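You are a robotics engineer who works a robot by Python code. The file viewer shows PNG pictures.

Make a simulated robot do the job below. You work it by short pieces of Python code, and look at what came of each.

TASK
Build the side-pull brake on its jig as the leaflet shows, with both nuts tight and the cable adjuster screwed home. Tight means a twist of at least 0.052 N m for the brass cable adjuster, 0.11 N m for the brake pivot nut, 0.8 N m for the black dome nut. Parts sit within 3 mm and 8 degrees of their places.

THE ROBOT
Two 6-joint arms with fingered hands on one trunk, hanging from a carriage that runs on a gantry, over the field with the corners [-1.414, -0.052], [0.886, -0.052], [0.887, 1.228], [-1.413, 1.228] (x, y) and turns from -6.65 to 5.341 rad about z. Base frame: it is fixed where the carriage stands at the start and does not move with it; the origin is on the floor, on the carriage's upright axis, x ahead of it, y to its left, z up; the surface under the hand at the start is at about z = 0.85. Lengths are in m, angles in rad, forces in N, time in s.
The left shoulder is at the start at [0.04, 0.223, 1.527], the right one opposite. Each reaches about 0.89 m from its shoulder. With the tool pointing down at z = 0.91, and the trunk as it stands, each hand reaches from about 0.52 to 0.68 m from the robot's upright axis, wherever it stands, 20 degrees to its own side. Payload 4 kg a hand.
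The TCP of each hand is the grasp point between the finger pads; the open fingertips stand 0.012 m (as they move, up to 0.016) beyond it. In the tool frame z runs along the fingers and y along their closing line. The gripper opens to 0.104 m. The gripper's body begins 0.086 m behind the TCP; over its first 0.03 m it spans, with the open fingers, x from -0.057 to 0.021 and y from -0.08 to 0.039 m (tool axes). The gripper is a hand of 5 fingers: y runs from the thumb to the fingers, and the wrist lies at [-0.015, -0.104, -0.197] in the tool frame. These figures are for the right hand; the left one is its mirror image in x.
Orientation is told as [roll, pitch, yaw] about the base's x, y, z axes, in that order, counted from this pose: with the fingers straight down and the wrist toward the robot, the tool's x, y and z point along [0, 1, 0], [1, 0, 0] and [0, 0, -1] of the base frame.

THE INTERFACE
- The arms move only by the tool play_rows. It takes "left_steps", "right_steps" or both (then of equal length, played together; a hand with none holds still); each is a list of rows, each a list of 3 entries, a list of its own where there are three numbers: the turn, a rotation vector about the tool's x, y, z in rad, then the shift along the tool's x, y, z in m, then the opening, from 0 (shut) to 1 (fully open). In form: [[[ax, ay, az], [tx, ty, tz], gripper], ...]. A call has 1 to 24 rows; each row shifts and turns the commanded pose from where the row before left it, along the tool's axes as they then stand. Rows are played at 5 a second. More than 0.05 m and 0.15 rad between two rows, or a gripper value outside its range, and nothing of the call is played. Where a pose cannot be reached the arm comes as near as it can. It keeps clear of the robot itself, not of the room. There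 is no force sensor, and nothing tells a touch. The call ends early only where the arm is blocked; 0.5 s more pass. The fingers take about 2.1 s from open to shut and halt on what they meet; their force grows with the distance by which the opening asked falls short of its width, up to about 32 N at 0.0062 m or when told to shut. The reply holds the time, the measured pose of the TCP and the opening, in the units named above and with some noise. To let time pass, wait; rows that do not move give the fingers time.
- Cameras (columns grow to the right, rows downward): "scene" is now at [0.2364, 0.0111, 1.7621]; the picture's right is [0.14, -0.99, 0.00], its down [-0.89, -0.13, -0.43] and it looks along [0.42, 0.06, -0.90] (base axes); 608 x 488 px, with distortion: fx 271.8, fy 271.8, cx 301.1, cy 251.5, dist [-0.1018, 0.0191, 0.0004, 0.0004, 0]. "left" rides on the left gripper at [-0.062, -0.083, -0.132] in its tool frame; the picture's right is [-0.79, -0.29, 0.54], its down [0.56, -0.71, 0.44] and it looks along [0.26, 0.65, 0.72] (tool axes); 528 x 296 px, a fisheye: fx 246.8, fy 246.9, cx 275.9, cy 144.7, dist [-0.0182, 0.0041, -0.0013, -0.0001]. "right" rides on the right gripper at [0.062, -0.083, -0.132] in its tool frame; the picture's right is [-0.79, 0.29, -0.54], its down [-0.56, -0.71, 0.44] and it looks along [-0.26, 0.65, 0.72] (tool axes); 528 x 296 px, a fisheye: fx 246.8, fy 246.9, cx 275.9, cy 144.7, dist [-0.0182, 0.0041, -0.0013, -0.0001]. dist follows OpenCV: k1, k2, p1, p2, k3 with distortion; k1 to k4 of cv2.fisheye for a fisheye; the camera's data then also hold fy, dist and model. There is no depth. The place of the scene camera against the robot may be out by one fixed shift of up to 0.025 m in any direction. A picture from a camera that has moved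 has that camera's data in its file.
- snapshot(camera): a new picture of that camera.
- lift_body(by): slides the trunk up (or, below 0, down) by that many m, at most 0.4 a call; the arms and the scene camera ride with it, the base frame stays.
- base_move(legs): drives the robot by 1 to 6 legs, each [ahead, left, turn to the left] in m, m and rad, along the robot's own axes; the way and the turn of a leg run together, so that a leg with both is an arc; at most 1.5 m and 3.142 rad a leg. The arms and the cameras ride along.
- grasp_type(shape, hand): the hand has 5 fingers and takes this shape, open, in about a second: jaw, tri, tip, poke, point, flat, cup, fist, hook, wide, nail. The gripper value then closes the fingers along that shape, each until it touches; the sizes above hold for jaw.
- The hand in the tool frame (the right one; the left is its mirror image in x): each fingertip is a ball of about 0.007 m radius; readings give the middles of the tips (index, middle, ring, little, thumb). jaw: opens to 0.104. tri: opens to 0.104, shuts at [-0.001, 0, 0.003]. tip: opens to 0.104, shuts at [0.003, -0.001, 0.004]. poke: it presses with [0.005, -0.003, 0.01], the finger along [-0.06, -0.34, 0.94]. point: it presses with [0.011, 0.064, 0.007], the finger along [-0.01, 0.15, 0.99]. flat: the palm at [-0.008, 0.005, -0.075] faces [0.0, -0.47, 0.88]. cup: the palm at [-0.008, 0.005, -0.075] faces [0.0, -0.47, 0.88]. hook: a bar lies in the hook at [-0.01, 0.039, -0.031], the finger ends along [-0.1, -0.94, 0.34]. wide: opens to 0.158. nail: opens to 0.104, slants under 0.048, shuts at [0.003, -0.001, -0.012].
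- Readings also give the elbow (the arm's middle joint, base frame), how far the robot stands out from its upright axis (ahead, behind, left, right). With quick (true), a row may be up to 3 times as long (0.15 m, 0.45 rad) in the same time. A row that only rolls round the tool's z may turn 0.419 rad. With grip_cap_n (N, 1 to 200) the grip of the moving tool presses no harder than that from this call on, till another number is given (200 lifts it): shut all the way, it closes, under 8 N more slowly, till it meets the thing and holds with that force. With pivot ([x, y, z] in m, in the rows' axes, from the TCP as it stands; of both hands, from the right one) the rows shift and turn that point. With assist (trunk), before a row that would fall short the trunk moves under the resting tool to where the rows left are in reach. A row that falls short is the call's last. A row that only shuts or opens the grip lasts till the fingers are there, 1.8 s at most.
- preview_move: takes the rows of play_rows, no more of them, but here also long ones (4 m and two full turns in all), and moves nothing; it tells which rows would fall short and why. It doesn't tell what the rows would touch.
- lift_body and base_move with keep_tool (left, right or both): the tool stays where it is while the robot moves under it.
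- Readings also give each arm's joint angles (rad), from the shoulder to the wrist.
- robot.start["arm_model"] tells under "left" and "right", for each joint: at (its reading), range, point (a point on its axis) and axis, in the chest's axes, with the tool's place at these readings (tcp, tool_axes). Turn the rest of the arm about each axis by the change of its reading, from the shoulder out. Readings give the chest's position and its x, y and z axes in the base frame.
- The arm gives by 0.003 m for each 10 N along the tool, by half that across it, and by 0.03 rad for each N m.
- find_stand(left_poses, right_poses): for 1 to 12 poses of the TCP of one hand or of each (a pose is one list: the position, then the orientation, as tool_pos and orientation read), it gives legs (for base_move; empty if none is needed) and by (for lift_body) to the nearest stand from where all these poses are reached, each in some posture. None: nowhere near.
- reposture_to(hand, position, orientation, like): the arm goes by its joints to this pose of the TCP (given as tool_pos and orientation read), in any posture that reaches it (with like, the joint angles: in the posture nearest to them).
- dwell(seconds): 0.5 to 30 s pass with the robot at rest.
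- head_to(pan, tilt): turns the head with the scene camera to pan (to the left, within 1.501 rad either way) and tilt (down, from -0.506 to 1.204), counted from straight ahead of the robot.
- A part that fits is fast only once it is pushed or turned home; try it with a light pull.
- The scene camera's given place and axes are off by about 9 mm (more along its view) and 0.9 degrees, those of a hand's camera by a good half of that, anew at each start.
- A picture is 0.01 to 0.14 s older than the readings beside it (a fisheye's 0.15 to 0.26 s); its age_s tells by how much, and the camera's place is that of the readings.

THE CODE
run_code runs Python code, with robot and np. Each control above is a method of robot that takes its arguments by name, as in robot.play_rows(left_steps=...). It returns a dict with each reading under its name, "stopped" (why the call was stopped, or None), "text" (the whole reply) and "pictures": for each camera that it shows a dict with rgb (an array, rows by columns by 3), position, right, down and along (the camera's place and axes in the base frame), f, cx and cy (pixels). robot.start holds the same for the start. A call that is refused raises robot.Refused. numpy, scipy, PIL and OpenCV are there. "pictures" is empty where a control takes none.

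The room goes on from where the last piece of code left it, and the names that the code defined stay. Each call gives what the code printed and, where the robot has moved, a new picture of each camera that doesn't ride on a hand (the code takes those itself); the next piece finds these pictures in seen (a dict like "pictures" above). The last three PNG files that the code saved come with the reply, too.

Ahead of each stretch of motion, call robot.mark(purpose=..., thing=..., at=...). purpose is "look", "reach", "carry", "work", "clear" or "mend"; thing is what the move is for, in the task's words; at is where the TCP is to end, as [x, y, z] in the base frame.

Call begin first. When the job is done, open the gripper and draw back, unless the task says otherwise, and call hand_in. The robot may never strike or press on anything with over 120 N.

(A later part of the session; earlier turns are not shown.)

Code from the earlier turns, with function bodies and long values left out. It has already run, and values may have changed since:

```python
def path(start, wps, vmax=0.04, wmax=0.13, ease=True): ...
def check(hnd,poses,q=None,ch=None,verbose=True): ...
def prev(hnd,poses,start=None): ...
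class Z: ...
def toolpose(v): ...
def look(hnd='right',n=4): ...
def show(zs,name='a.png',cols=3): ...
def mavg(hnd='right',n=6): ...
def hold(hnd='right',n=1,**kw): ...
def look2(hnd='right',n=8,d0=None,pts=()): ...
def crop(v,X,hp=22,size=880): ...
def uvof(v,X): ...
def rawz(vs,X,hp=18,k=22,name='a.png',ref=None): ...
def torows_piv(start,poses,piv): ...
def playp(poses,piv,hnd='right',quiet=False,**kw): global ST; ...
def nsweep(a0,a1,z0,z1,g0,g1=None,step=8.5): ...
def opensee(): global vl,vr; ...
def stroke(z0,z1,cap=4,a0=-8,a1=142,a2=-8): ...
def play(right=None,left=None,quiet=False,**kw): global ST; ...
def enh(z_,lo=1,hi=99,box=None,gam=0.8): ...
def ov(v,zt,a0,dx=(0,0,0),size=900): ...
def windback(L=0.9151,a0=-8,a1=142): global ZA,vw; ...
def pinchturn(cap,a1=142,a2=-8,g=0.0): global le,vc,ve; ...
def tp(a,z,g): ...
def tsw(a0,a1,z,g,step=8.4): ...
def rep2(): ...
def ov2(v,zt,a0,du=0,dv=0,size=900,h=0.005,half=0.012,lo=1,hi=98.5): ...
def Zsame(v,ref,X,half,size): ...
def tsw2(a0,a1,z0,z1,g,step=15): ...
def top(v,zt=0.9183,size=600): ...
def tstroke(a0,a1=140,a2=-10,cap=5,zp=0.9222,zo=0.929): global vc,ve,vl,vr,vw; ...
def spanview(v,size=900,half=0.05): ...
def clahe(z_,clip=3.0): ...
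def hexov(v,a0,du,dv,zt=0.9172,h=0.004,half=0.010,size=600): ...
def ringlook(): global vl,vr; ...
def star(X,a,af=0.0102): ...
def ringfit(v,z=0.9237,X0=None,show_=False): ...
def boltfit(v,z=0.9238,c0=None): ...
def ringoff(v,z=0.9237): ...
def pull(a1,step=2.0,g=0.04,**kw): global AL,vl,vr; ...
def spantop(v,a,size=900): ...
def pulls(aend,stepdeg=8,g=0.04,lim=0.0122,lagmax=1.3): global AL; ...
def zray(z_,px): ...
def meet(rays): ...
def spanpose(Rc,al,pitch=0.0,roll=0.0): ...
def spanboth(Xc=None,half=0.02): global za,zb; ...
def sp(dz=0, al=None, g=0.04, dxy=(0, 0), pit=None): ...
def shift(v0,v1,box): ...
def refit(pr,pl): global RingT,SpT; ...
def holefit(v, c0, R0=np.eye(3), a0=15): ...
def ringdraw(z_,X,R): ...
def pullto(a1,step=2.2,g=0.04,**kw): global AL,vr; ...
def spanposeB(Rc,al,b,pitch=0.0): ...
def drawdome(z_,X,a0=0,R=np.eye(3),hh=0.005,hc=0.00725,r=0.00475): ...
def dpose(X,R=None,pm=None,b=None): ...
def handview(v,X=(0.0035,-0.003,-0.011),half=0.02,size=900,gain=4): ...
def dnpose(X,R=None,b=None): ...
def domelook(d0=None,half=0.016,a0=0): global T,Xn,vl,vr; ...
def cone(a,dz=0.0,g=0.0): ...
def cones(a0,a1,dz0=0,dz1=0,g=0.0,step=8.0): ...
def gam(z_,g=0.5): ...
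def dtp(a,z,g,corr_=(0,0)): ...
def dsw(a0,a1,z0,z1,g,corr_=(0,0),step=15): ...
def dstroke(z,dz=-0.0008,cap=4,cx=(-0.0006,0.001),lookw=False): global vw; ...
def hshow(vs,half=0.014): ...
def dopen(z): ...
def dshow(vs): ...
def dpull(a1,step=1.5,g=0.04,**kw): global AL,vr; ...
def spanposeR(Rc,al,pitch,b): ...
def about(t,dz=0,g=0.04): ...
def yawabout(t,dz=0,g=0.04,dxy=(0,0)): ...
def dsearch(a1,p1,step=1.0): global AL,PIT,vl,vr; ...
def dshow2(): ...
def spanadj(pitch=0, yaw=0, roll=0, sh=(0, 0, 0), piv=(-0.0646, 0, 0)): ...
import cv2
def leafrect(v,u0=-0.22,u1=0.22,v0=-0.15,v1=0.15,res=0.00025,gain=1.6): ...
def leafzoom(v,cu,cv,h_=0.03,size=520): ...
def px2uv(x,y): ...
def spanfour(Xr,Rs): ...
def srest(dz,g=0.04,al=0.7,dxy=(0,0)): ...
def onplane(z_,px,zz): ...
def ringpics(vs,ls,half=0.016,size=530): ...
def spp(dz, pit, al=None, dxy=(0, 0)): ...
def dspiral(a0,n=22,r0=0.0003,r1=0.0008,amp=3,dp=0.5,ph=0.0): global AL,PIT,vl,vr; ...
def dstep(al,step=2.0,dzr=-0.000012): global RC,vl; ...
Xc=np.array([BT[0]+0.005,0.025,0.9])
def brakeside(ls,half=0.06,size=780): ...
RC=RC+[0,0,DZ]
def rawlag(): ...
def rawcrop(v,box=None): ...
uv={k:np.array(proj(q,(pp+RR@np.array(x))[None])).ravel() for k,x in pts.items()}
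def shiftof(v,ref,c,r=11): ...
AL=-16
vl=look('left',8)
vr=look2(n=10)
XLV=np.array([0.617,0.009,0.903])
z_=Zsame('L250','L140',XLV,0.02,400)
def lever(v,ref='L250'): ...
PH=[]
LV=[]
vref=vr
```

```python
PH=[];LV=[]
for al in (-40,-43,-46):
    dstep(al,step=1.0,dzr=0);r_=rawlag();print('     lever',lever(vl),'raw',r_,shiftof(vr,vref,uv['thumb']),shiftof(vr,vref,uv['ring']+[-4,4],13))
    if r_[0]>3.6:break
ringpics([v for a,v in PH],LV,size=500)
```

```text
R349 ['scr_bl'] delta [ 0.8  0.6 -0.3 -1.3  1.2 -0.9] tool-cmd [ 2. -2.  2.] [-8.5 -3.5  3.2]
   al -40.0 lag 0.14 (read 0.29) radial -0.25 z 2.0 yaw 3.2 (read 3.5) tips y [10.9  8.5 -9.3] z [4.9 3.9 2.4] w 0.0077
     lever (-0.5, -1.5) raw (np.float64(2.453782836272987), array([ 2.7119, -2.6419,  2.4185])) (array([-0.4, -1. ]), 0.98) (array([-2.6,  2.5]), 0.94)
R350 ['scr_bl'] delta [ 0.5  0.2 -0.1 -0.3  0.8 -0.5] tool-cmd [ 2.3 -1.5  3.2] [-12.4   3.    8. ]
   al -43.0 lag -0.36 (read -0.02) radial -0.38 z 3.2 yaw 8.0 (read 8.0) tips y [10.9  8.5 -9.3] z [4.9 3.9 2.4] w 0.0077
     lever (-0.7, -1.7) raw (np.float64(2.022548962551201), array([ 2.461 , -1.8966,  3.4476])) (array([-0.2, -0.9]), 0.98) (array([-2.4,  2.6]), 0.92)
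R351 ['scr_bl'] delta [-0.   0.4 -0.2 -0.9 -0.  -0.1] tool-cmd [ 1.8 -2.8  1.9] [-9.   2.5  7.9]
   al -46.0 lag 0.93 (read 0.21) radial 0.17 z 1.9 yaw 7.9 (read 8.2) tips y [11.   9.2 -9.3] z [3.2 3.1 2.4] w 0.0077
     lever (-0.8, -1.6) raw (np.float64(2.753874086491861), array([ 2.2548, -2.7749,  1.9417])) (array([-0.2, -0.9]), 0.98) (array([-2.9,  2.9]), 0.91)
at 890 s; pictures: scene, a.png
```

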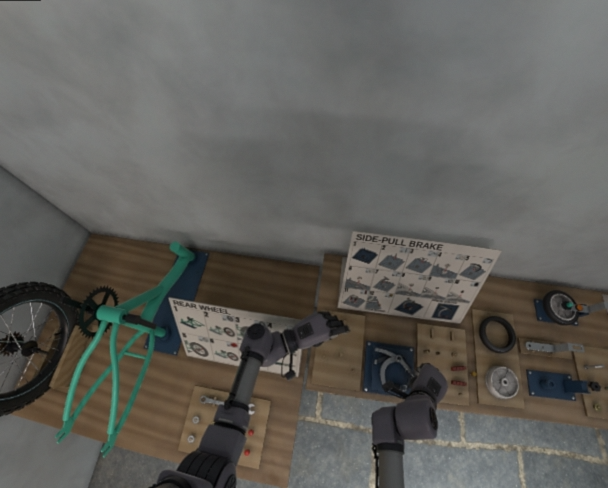

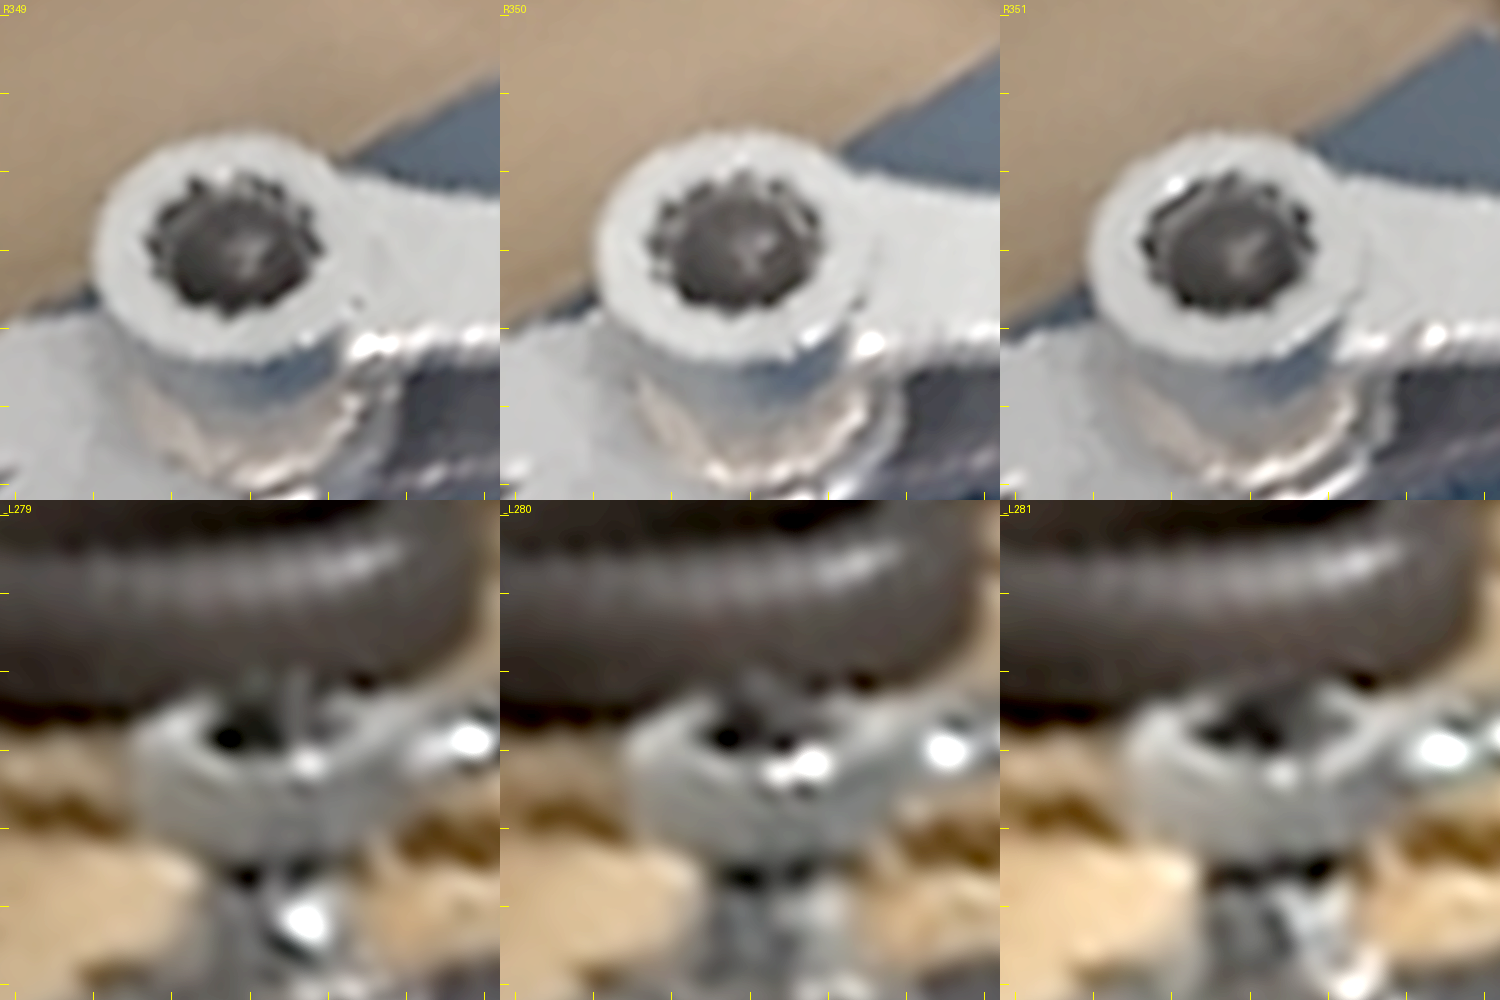

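```python
robot.mark(purpose='clear',thing='black dome nut',at=[float(x) for x in sp(0.03,-38)[0]])
PH=[];LV=[];lv0=lever(vl)[0]
for al in (-43,-41,-39,-37,-35):
    dstep(al,step=1.5,dzr=0);r_=rawlag();lv=lever(vl);print('     lever',lv,'raw',r_,shiftof(vr,vref,uv['thumb']),shiftof(vr,vref,uv['ring']+[-4,4],13))
    if lv[0]-lv0>0.9:break
ringpics([v for a,v in PH],LV,size=320)
```

```text
R352 ['scr_bl'] delta [-0.4  0.4 -0.3 -1.  -0.7  0.3] tool-cmd [ 2.4 -1.5  4.7] [-6.  0.  3.]
   al -43.0 lag -0.41 (read -1.64) radial -0.30 z 4.7 yaw 3.0 (read 3.3) tips y [11.   9.2 -9.4] z [3.2 3.1 1.5] w 0.0078
     lever (-1.1, -1.4) raw (np.float64(1.18612348583045), array([ 2.8826, -1.1461,  4.4723])) (array([-0.9, -0.4]), 0.97) (array([-1.5,  1.4]), 0.92)
R353 ['scr_bl', 'scr_fl'] delta [-0.4  0.2 -1.5 -0.3 -1.7 -1.1] tool-cmd [ 2.8 -2.1  2.6] [-4.2 -1.2  0.7]
   al -41.0 lag -0.23 (read -1.67) radial 0.46 z 2.6 yaw 0.7 (read 2.3) tips y [11.   9.2 -9.4] z [3.2 3.1 1.5] w 0.0078
     lever (0.0, -1.1) raw (np.float64(1.2831571281912044), array([ 2.9902, -1.357 ,  3.1785])) (array([-1. , -0.5]), 0.97) (array([-0.9,  0.2]), 0.94)
R354 ['scr_bl', 'scr_fl'] delta [-0.6  0.3 -1.4 -0.5 -1.9 -0.5] tool-cmd [ 3.1 -2.5  2.3] [-5.   0.3 -1. ]
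   al -39.0 lag -0.16 (read -1.91) radial 0.92 z 2.3 yaw -1.0 (read 0.4) tips y [11.   9.2 -9.4] z [3.2 3.1 1.5] w 0.0078
     lever (1.6, -1.1) raw (np.float64(1.2074585024972195), array([ 3.3999, -1.5726,  2.4846])) (array([-1. , -0.4]), 0.97) (array([-1.2,  0.6]), 0.93)
at 892 s; pictures: scene, a.png
```

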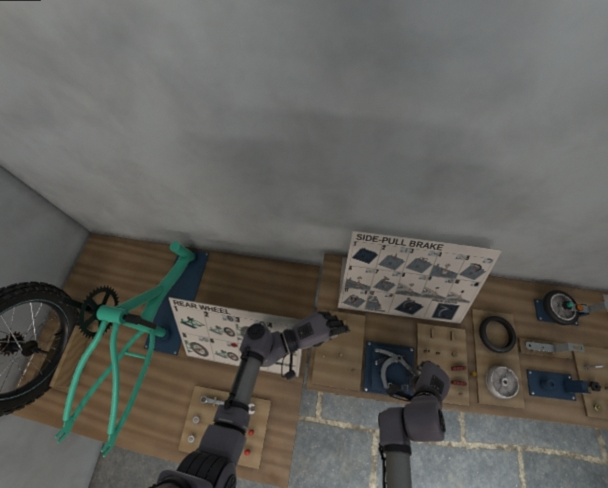

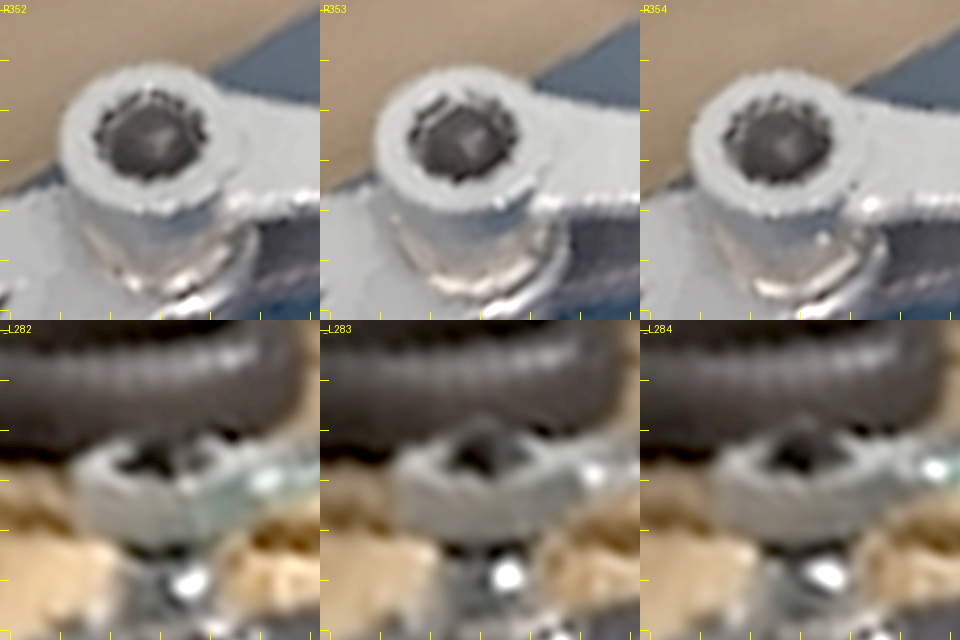

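```python
robot.mark(purpose='mend',thing='spanner',at=[float(x) for x in sp(0,-33)[0]])
PH=[];LV=[]
for al in (-36,-33):
    dstep(al,step=1.5,dzr=0);r_=rawlag();lv=lever(vl);print('     lever',lv,'raw',r_,shiftof(vr,vref,uv['thumb']),shiftof(vr,vref,uv['ring']+[-4,4],13))
ringpics([v for a,v in PH],LV,size=500)
```

```text
R355 ['scr_bl', 'scr_fl', 'scr_fr'] delta [-0.   0.4  0.8 -0.5 -1.1 -1.3] tool-cmd [ 3.  -2.   2.5] [-6.6  2.2 -1.7]
   al -36.0 lag -0.47 (read -1.70) radial 0.58 z 2.5 yaw -1.7 (read -2.5) tips y [11.   9.2 -9.4] z [3.2 3.1 1.5] w 0.008
     lever (2.7, -1.2) raw (np.float64(1.176833909786947), array([ 3.2829, -1.3969,  3.1095])) (array([-1.1, -0.4]), 0.97) (array([-0.6,  0.4]), 0.95)
R356 ['scr_bl', 'scr_fl', 'scr_fr'] delta [-0.2  0.6  0.3 -1.  -1.7 -1.7] tool-cmd [ 3.  -1.7  1.8] [-6.2 -2.6 -2.5]
   al -33.0 lag -0.67 (read -2.73) radial 0.38 z 1.8 yaw -2.5 (read -2.8) tips y [11.   8.3 -9.4] z [3.2 3.6 1.5] w 0.0082
     lever (3.0, -1.0) raw (np.float64(0.5777548299626296), array([ 3.5174, -0.8002,  2.6284])) (array([-0.1,  0.1]), 0.99) (array([-0.1,  0. ]), 0.97)
at 894 s; pictures: scene, a.png
```

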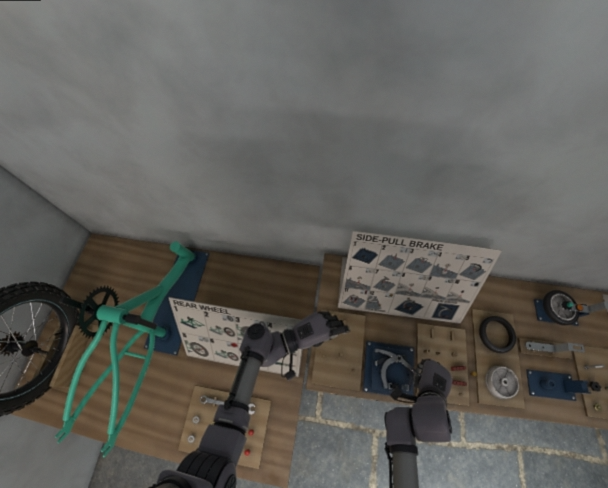

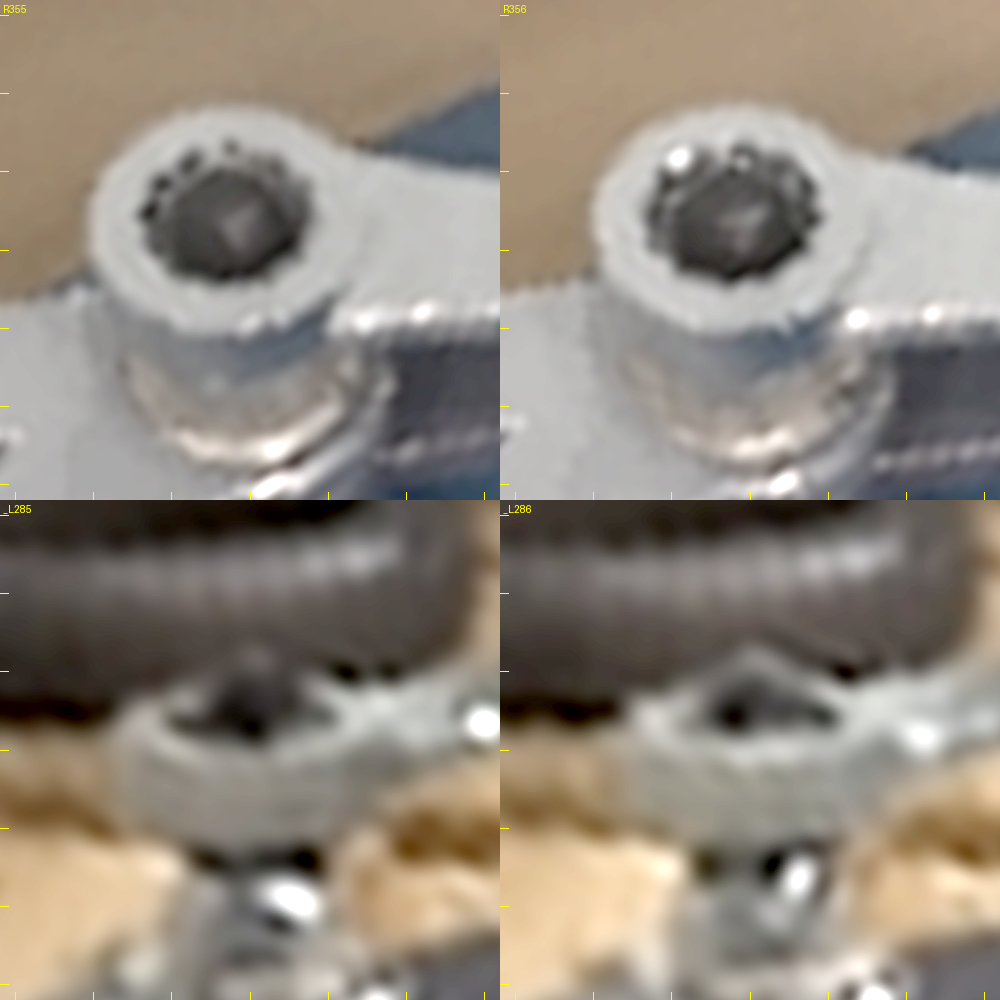

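```python
brakeside(('L275','L281','L284',vl))
```

```text
at 894 s; pictures: a.png
```

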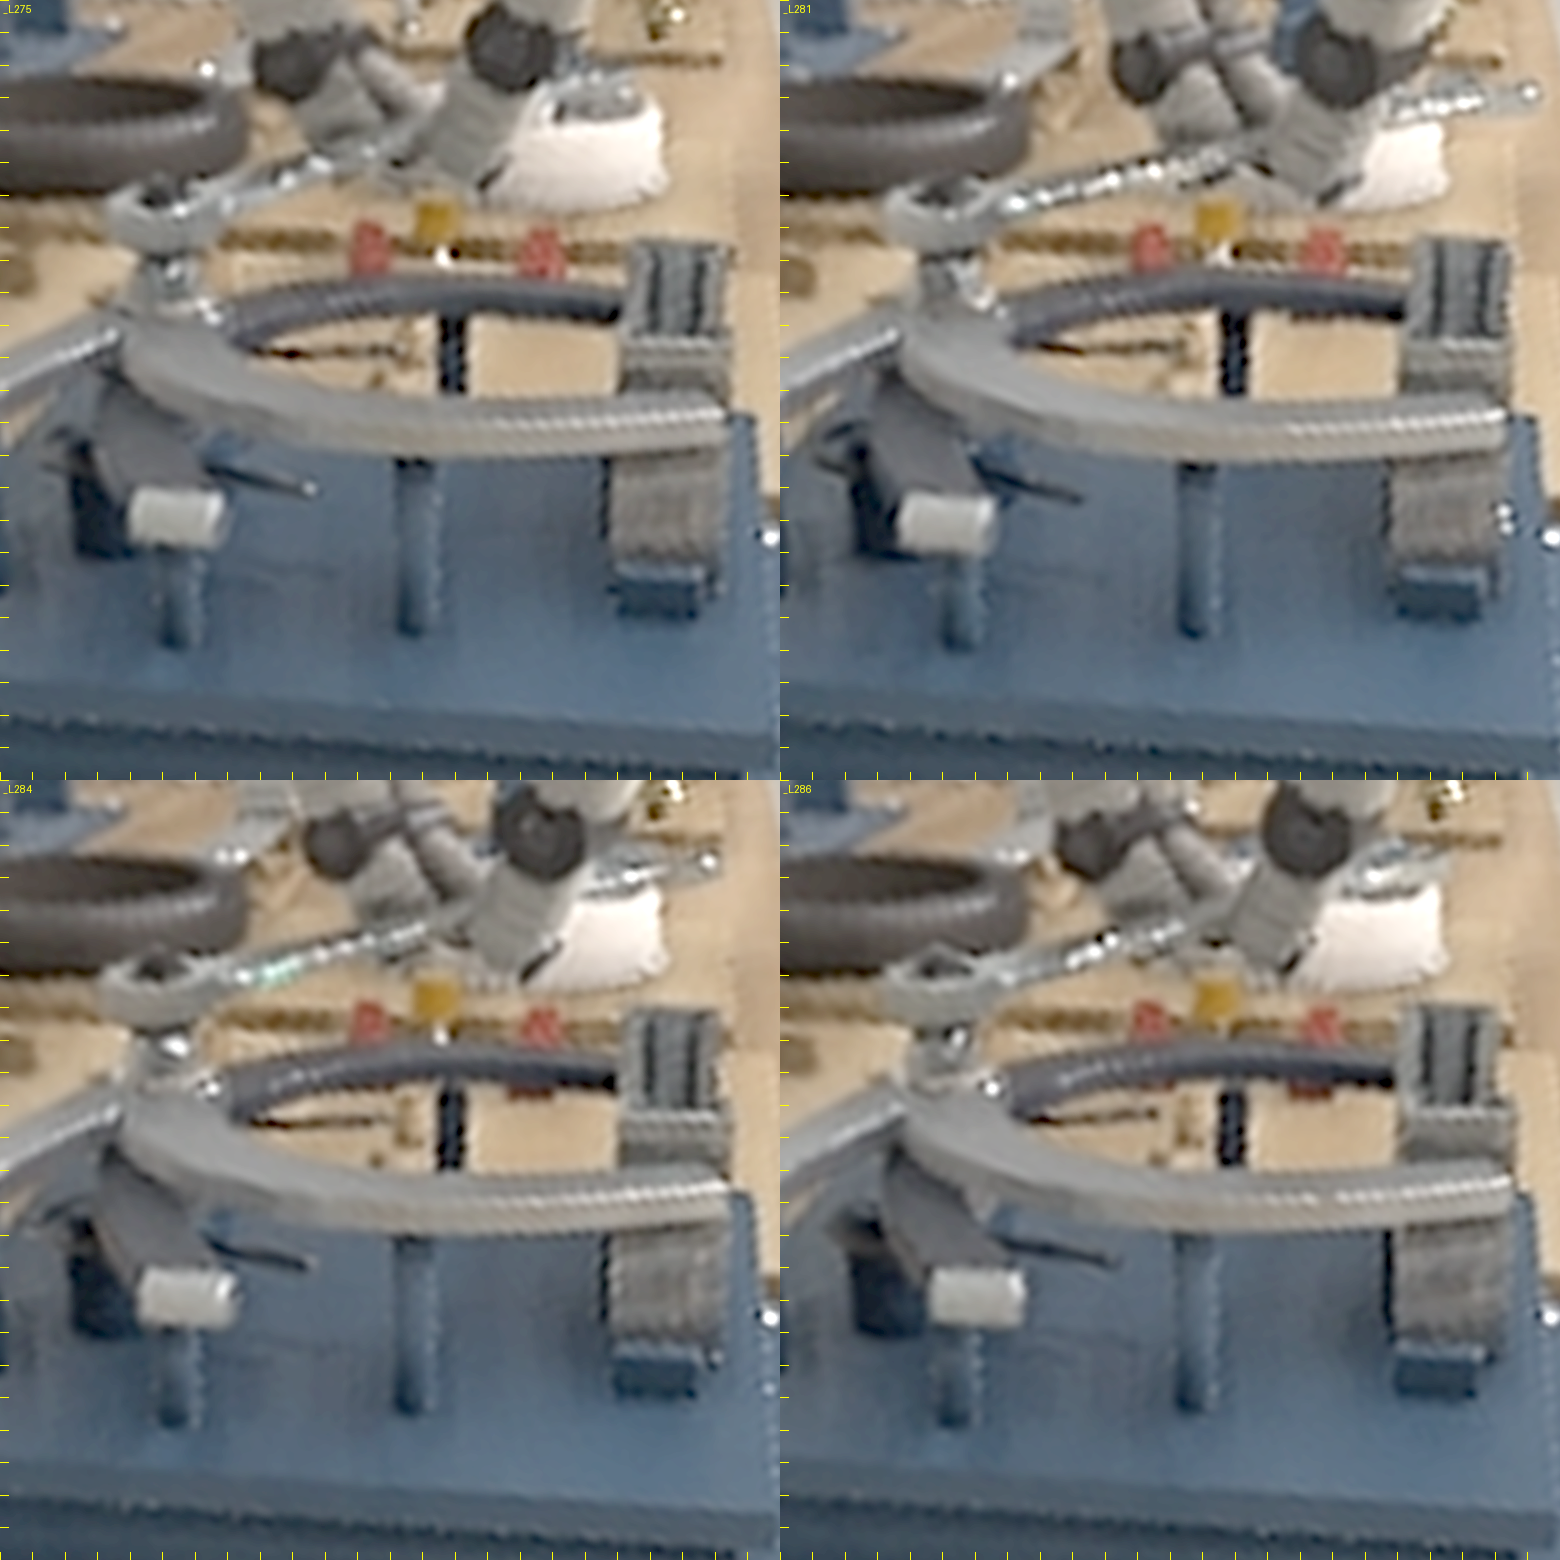

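```python
PH=[];LV=[];RC=RC+[-0.0009,0.0009,-0.0005]
for al in (-34.5,-36.5,-38.5,-40.5):
    dstep(al,step=1.0,dzr=0);r_=rawlag();lv=lever(vl);print('     lever',lv,'raw',r_,shiftof(vr,vref,uv['thumb']),shiftof(vr,vref,uv['ring']+[-4,4],13))
show([gam(Zsame(v,'L140',Xc,0.06,780),0.7) for v in LV],cols=2)
```

```text
R357 ['scr_bl', 'scr_fl', 'scr_fr'] delta [-0.1  0.5  0.4 -0.8 -1.  -0.7] tool-cmd [ 3.1 -3.3  2.3] [-9.2 -4.5  4.7]
   al -34.5 lag 0.57 (read -0.73) radial 1.42 z 2.3 yaw 4.7 (read 4.2) tips y [11.   9.  -9.4] z [3.2 3.2 1.5] w 0.0082
     lever (3.3, -1.2) raw (np.float64(2.191507650714566), array([ 3.5532, -2.7957,  2.6714])) (array([-0.1,  0. ]), 0.99) (array([-1.4,  1. ]), 0.94)
R358 ['scr_bl', 'scr_fl', 'scr_fr'] delta [ 0.   0.7  2.  -0.7 -1.1 -0.8] tool-cmd [ 2.8 -2.5  2.2] [-8.1 -2.6  5.5]
   al -36.5 lag 0.15 (read -1.32) radial 0.68 z 2.2 yaw 5.5 (read 3.5) tips y [11.  9. -9.] z [3.2 3.2 2.9] w 0.0082
     lever (2.6, -1.4) raw (np.float64(1.674283717974216), array([ 3.079 , -1.8713,  2.5678])) (array([-1. , -0.6]), 0.97) (array([-1.5,  0.5]), 0.94)
R359 ['scr_bl', 'scr_fl', 'scr_fr'] delta [ 0.   0.7  1.2 -1.2 -0.8 -1.4] tool-cmd [ 2.5 -3.6  3.5] [-9.7 -0.1  8.9]
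   al -38.5 lag 1.11 (read -0.39) radial 1.09 z 3.5 yaw 8.9 (read 7.7) tips y [11.  9. -9.] z [3.2 3.2 2.9] w 0.0082
     lever (1.8, -1.5) raw (np.float64(2.6063063999170897), array([ 3.088 , -3.1026,  4.181 ])) (array([-1. , -0.8]), 0.97) (array([-2.5,  1.4]), 0.94)
R360 ['scr_bl', 'scr_fl', 'scr_fr'] delta [-0.2  1.1  1.7 -1.7 -1.1  0.1] tool-cmd [ 2.4 -3.5  2.4] [-11.9   0.8   7. ]
   al -40.5 lag 1.08 (read -1.12) radial 1.00 z 2.4 yaw 7.0 (read 5.3) tips y [11.  9. -9.] z [3.2 3.2 2.9] w 0.0082
     lever (0.8, -1.6) raw (np.float64(2.215999407060292), array([ 3.2639, -2.8125,  2.3338])) (array([-0.9, -0.8]), 0.97) (array([-2.5,  1.5]), 0.92)
at 897 s; pictures: scene, a.png
```

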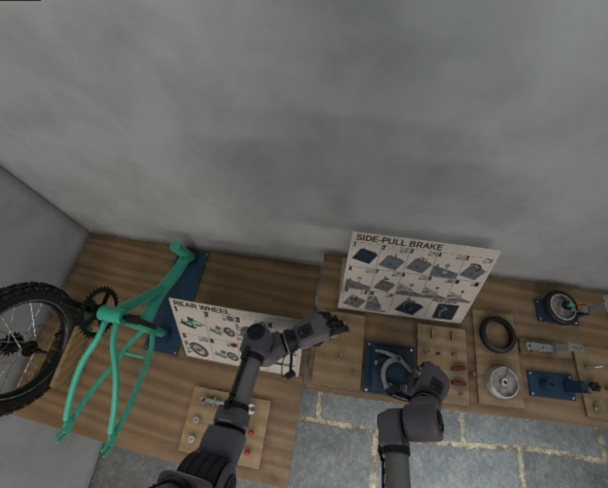

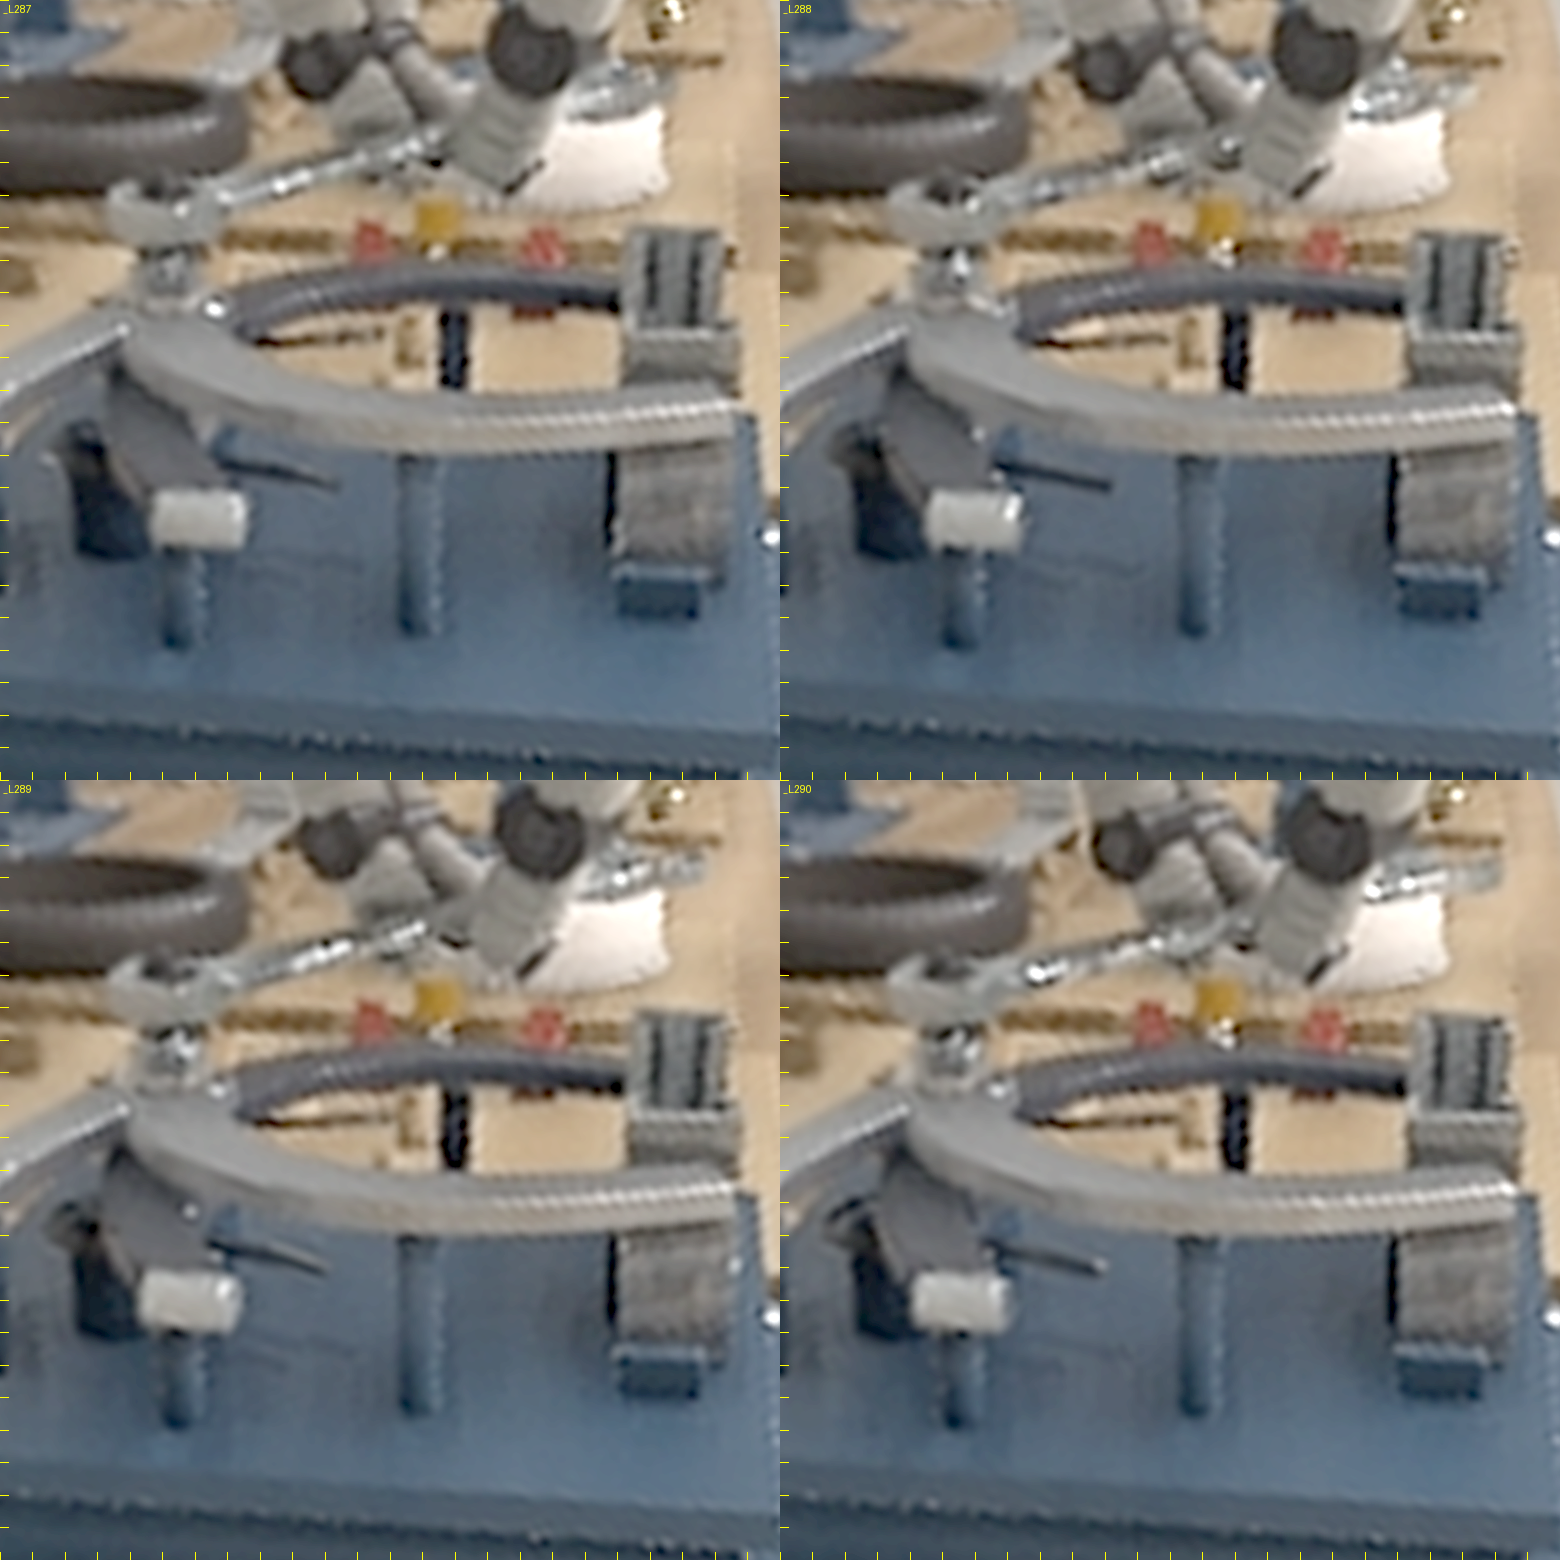

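```python
PH=[];LV=[];RC=RC+[0,0,-0.0018]
for al in (-33,-30,-27):
    dstep(al,step=2.0,dzr=0);r_=rawlag();lv=lever(vl);print('     lever',lv,'raw',r_,shiftof(vr,vref,uv['thumb']),shiftof(vr,vref,uv['ring']+[-4,4],13))
show([gam(Zsame(v,'L140',Xc,0.06,780),0.7) for v in ['L250']+LV],cols=2)
```

```text
R361 ['scr_bl', 'scr_fl', 'scr_fr'] delta [-0.3  0.8  0.4 -1.7 -1.5 -1.2] tool-cmd [ 3.1 -1.9  3. ] [-2.4  1.4  2.5]
   al -33.0 lag -0.50 (read -2.74) radial 0.62 z 3.0 yaw 2.5 (read 2.0) tips y [ 11.    9.  -10.3] z [3.2 3.2 2.4] w 0.0081
     lever (3.5, -0.6) raw (np.float64(0.6560144610619115), array([ 3.954 , -1.177 ,  3.5594])) (array([-1.2, -0.6]), 0.98) (array([ 0.5, -2. ]), 0.91)
R362 ['scr_bl', 'scr_fl', 'scr_fr'] delta [-0.   0.1 -2.1 -0.2 -0.8 -0.9] tool-cmd [ 4.1 -1.8  2.5] [-4.4  0.6  1.7]
   al -30.0 lag -1.12 (read -1.83) radial 1.43 z 2.5 yaw 1.7 (read 3.8) tips y [ 11.    9.  -10.3] z [3.2 3.2 2.4] w 0.0074
     lever (3.3, -0.4) raw (np.float64(0.8084583369063059), array([ 4.2363, -1.4586,  2.9513])) (array([-0.4, -0.4]), 0.98) (array([ 1.5, -2.4]), 0.94)
R363 ['scr_fl'] delta [-0.3  0.3 -0.  -0.5 -0.6 -0.1] tool-cmd [ 4.7 -2.2  4.8] [-4.5  0.7 -1.7]
   al -27.0 lag -0.94 (read -1.74) radial 2.28 z 4.8 yaw -1.7 (read -1.6) tips y [ 11.    9.  -10.3] z [3.2 3.2 2.4] w 0.0073
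     lever (3.3, -0.3) raw (np.float64(0.9407001350763914), array([ 5.0311, -1.9359,  4.8221])) (array([-0.2, -0.2]), 0.98) (array([ 1.2, -1.2]), 0.95)
at 900 s; pictures: scene, a.png
```

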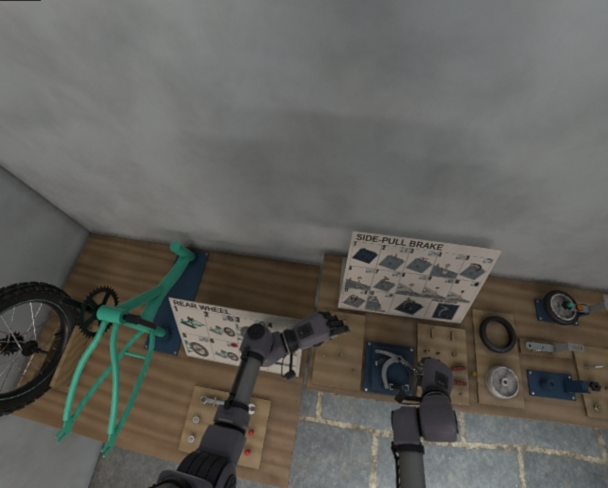

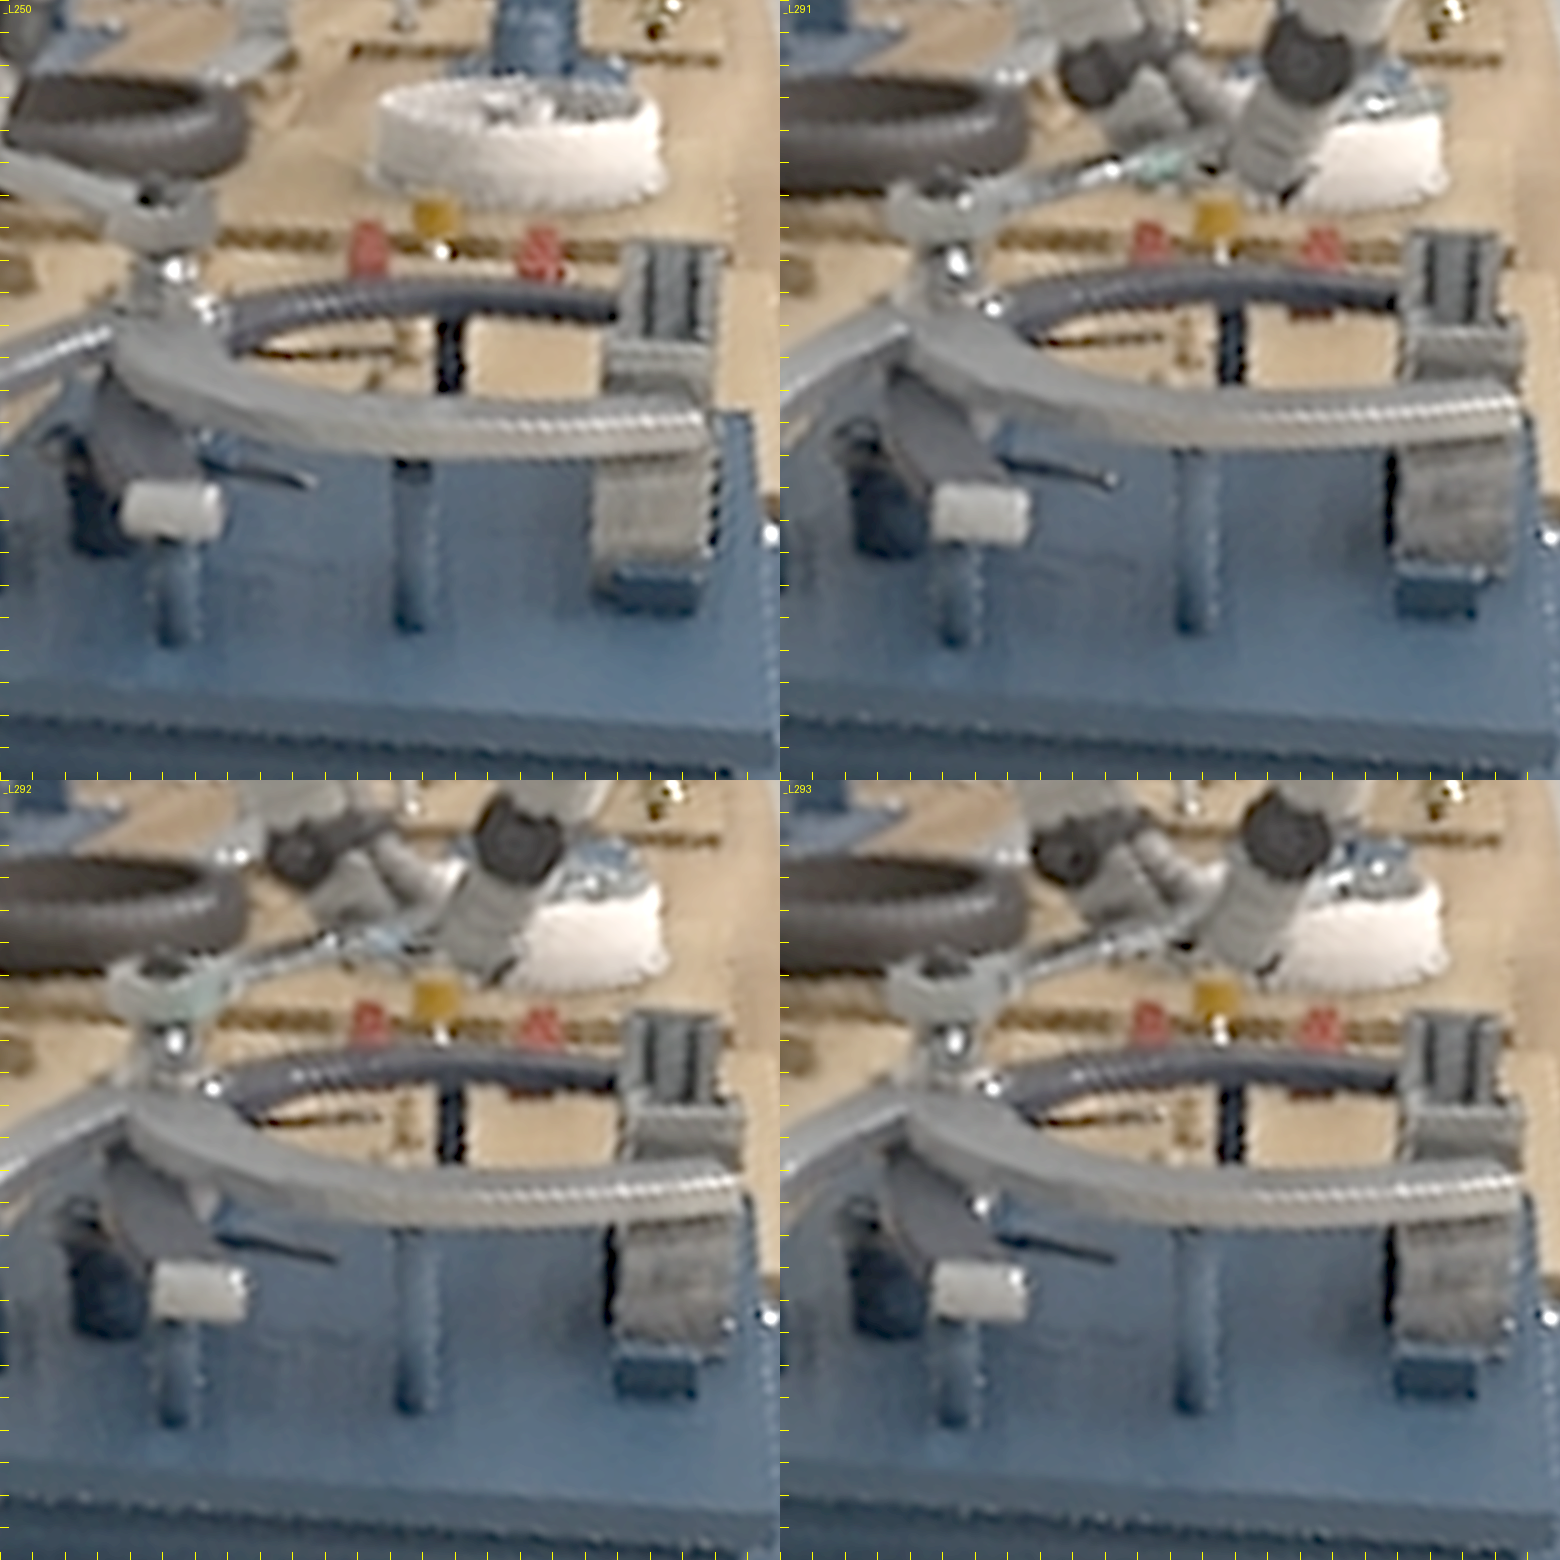

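```python
import inspect
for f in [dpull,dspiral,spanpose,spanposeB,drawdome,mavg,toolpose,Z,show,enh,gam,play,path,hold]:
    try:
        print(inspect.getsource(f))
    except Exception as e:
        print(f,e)
vr=look2(d0=vr);vl=look('left',8)
ringpics([vr],[vl],half=0.02,size=760)
```

```text
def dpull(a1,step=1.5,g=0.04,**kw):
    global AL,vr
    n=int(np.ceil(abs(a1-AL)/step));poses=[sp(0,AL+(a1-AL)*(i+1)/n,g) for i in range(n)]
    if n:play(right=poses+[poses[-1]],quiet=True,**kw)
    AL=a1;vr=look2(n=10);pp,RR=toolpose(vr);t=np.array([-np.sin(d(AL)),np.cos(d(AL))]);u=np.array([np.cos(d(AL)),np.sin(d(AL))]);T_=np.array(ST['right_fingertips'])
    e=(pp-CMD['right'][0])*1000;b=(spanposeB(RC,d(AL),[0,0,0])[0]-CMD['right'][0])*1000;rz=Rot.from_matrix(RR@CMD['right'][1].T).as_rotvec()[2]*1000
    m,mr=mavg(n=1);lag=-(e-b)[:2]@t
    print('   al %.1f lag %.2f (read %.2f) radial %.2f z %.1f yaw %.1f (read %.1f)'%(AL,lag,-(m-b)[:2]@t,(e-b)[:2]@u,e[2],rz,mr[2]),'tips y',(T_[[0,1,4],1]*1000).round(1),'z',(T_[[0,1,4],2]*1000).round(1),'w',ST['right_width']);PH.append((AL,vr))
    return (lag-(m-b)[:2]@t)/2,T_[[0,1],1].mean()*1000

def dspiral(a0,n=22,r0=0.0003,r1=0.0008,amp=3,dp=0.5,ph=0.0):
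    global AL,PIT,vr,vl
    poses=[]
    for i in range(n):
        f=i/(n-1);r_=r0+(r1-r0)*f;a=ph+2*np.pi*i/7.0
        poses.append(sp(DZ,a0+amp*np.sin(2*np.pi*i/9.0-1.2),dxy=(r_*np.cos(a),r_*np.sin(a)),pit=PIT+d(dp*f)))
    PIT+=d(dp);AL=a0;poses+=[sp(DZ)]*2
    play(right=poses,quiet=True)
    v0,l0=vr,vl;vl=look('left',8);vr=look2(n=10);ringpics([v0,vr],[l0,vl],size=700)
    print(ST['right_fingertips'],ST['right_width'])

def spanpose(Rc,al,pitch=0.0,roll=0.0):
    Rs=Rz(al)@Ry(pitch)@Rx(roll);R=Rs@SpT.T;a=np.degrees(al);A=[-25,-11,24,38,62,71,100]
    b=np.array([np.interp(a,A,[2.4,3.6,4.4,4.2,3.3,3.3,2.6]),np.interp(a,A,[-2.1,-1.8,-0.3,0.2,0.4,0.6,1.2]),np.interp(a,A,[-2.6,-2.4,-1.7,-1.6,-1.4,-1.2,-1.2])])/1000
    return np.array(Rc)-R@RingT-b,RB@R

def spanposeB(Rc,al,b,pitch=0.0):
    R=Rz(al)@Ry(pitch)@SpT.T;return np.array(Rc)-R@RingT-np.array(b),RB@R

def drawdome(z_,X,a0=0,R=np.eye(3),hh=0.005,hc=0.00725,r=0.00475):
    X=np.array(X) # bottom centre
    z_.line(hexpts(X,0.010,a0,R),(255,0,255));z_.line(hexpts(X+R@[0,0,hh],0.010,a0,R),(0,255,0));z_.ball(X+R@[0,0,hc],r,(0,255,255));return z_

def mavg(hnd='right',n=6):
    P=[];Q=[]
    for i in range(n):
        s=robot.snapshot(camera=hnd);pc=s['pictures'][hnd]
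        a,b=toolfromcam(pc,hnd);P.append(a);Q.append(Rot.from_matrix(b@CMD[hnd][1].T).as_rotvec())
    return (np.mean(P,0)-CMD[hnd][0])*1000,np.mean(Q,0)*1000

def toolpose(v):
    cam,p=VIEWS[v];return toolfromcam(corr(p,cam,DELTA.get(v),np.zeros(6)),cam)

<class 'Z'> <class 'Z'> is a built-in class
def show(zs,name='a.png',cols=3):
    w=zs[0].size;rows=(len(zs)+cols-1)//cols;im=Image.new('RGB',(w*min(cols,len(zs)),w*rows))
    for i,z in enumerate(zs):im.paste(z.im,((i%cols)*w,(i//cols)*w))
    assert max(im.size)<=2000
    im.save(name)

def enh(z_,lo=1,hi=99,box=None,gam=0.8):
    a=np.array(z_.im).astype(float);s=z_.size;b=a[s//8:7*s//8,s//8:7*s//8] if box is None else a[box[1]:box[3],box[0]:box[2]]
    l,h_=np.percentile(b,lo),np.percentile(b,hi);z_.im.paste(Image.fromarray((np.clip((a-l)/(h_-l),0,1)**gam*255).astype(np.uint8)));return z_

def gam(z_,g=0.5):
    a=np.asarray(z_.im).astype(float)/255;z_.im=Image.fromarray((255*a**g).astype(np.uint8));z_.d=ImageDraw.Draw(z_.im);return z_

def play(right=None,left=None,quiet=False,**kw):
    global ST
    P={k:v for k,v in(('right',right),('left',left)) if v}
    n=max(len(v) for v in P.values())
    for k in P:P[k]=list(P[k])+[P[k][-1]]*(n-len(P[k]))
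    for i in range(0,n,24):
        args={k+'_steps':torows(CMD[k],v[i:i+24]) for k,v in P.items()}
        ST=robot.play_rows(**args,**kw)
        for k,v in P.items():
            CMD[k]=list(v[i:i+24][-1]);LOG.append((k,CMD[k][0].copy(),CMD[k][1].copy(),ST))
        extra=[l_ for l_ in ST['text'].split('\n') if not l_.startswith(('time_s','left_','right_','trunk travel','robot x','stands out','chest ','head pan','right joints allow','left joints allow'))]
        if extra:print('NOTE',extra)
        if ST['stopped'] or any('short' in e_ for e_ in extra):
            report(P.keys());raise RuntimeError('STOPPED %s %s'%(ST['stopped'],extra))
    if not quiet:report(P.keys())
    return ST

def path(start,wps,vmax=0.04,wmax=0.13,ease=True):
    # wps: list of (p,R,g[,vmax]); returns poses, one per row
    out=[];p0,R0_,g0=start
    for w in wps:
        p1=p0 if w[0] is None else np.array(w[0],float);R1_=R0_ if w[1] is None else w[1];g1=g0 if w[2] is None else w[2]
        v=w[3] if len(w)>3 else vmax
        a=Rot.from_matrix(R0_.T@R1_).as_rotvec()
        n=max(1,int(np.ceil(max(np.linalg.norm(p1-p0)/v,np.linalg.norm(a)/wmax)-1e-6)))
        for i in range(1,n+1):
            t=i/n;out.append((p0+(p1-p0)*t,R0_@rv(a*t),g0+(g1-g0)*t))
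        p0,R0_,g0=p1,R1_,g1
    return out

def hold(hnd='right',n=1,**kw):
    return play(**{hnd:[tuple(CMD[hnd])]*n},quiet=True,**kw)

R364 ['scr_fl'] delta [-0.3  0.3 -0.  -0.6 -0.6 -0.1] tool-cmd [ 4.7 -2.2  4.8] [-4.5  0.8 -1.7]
at 900 s; pictures: a.png
```

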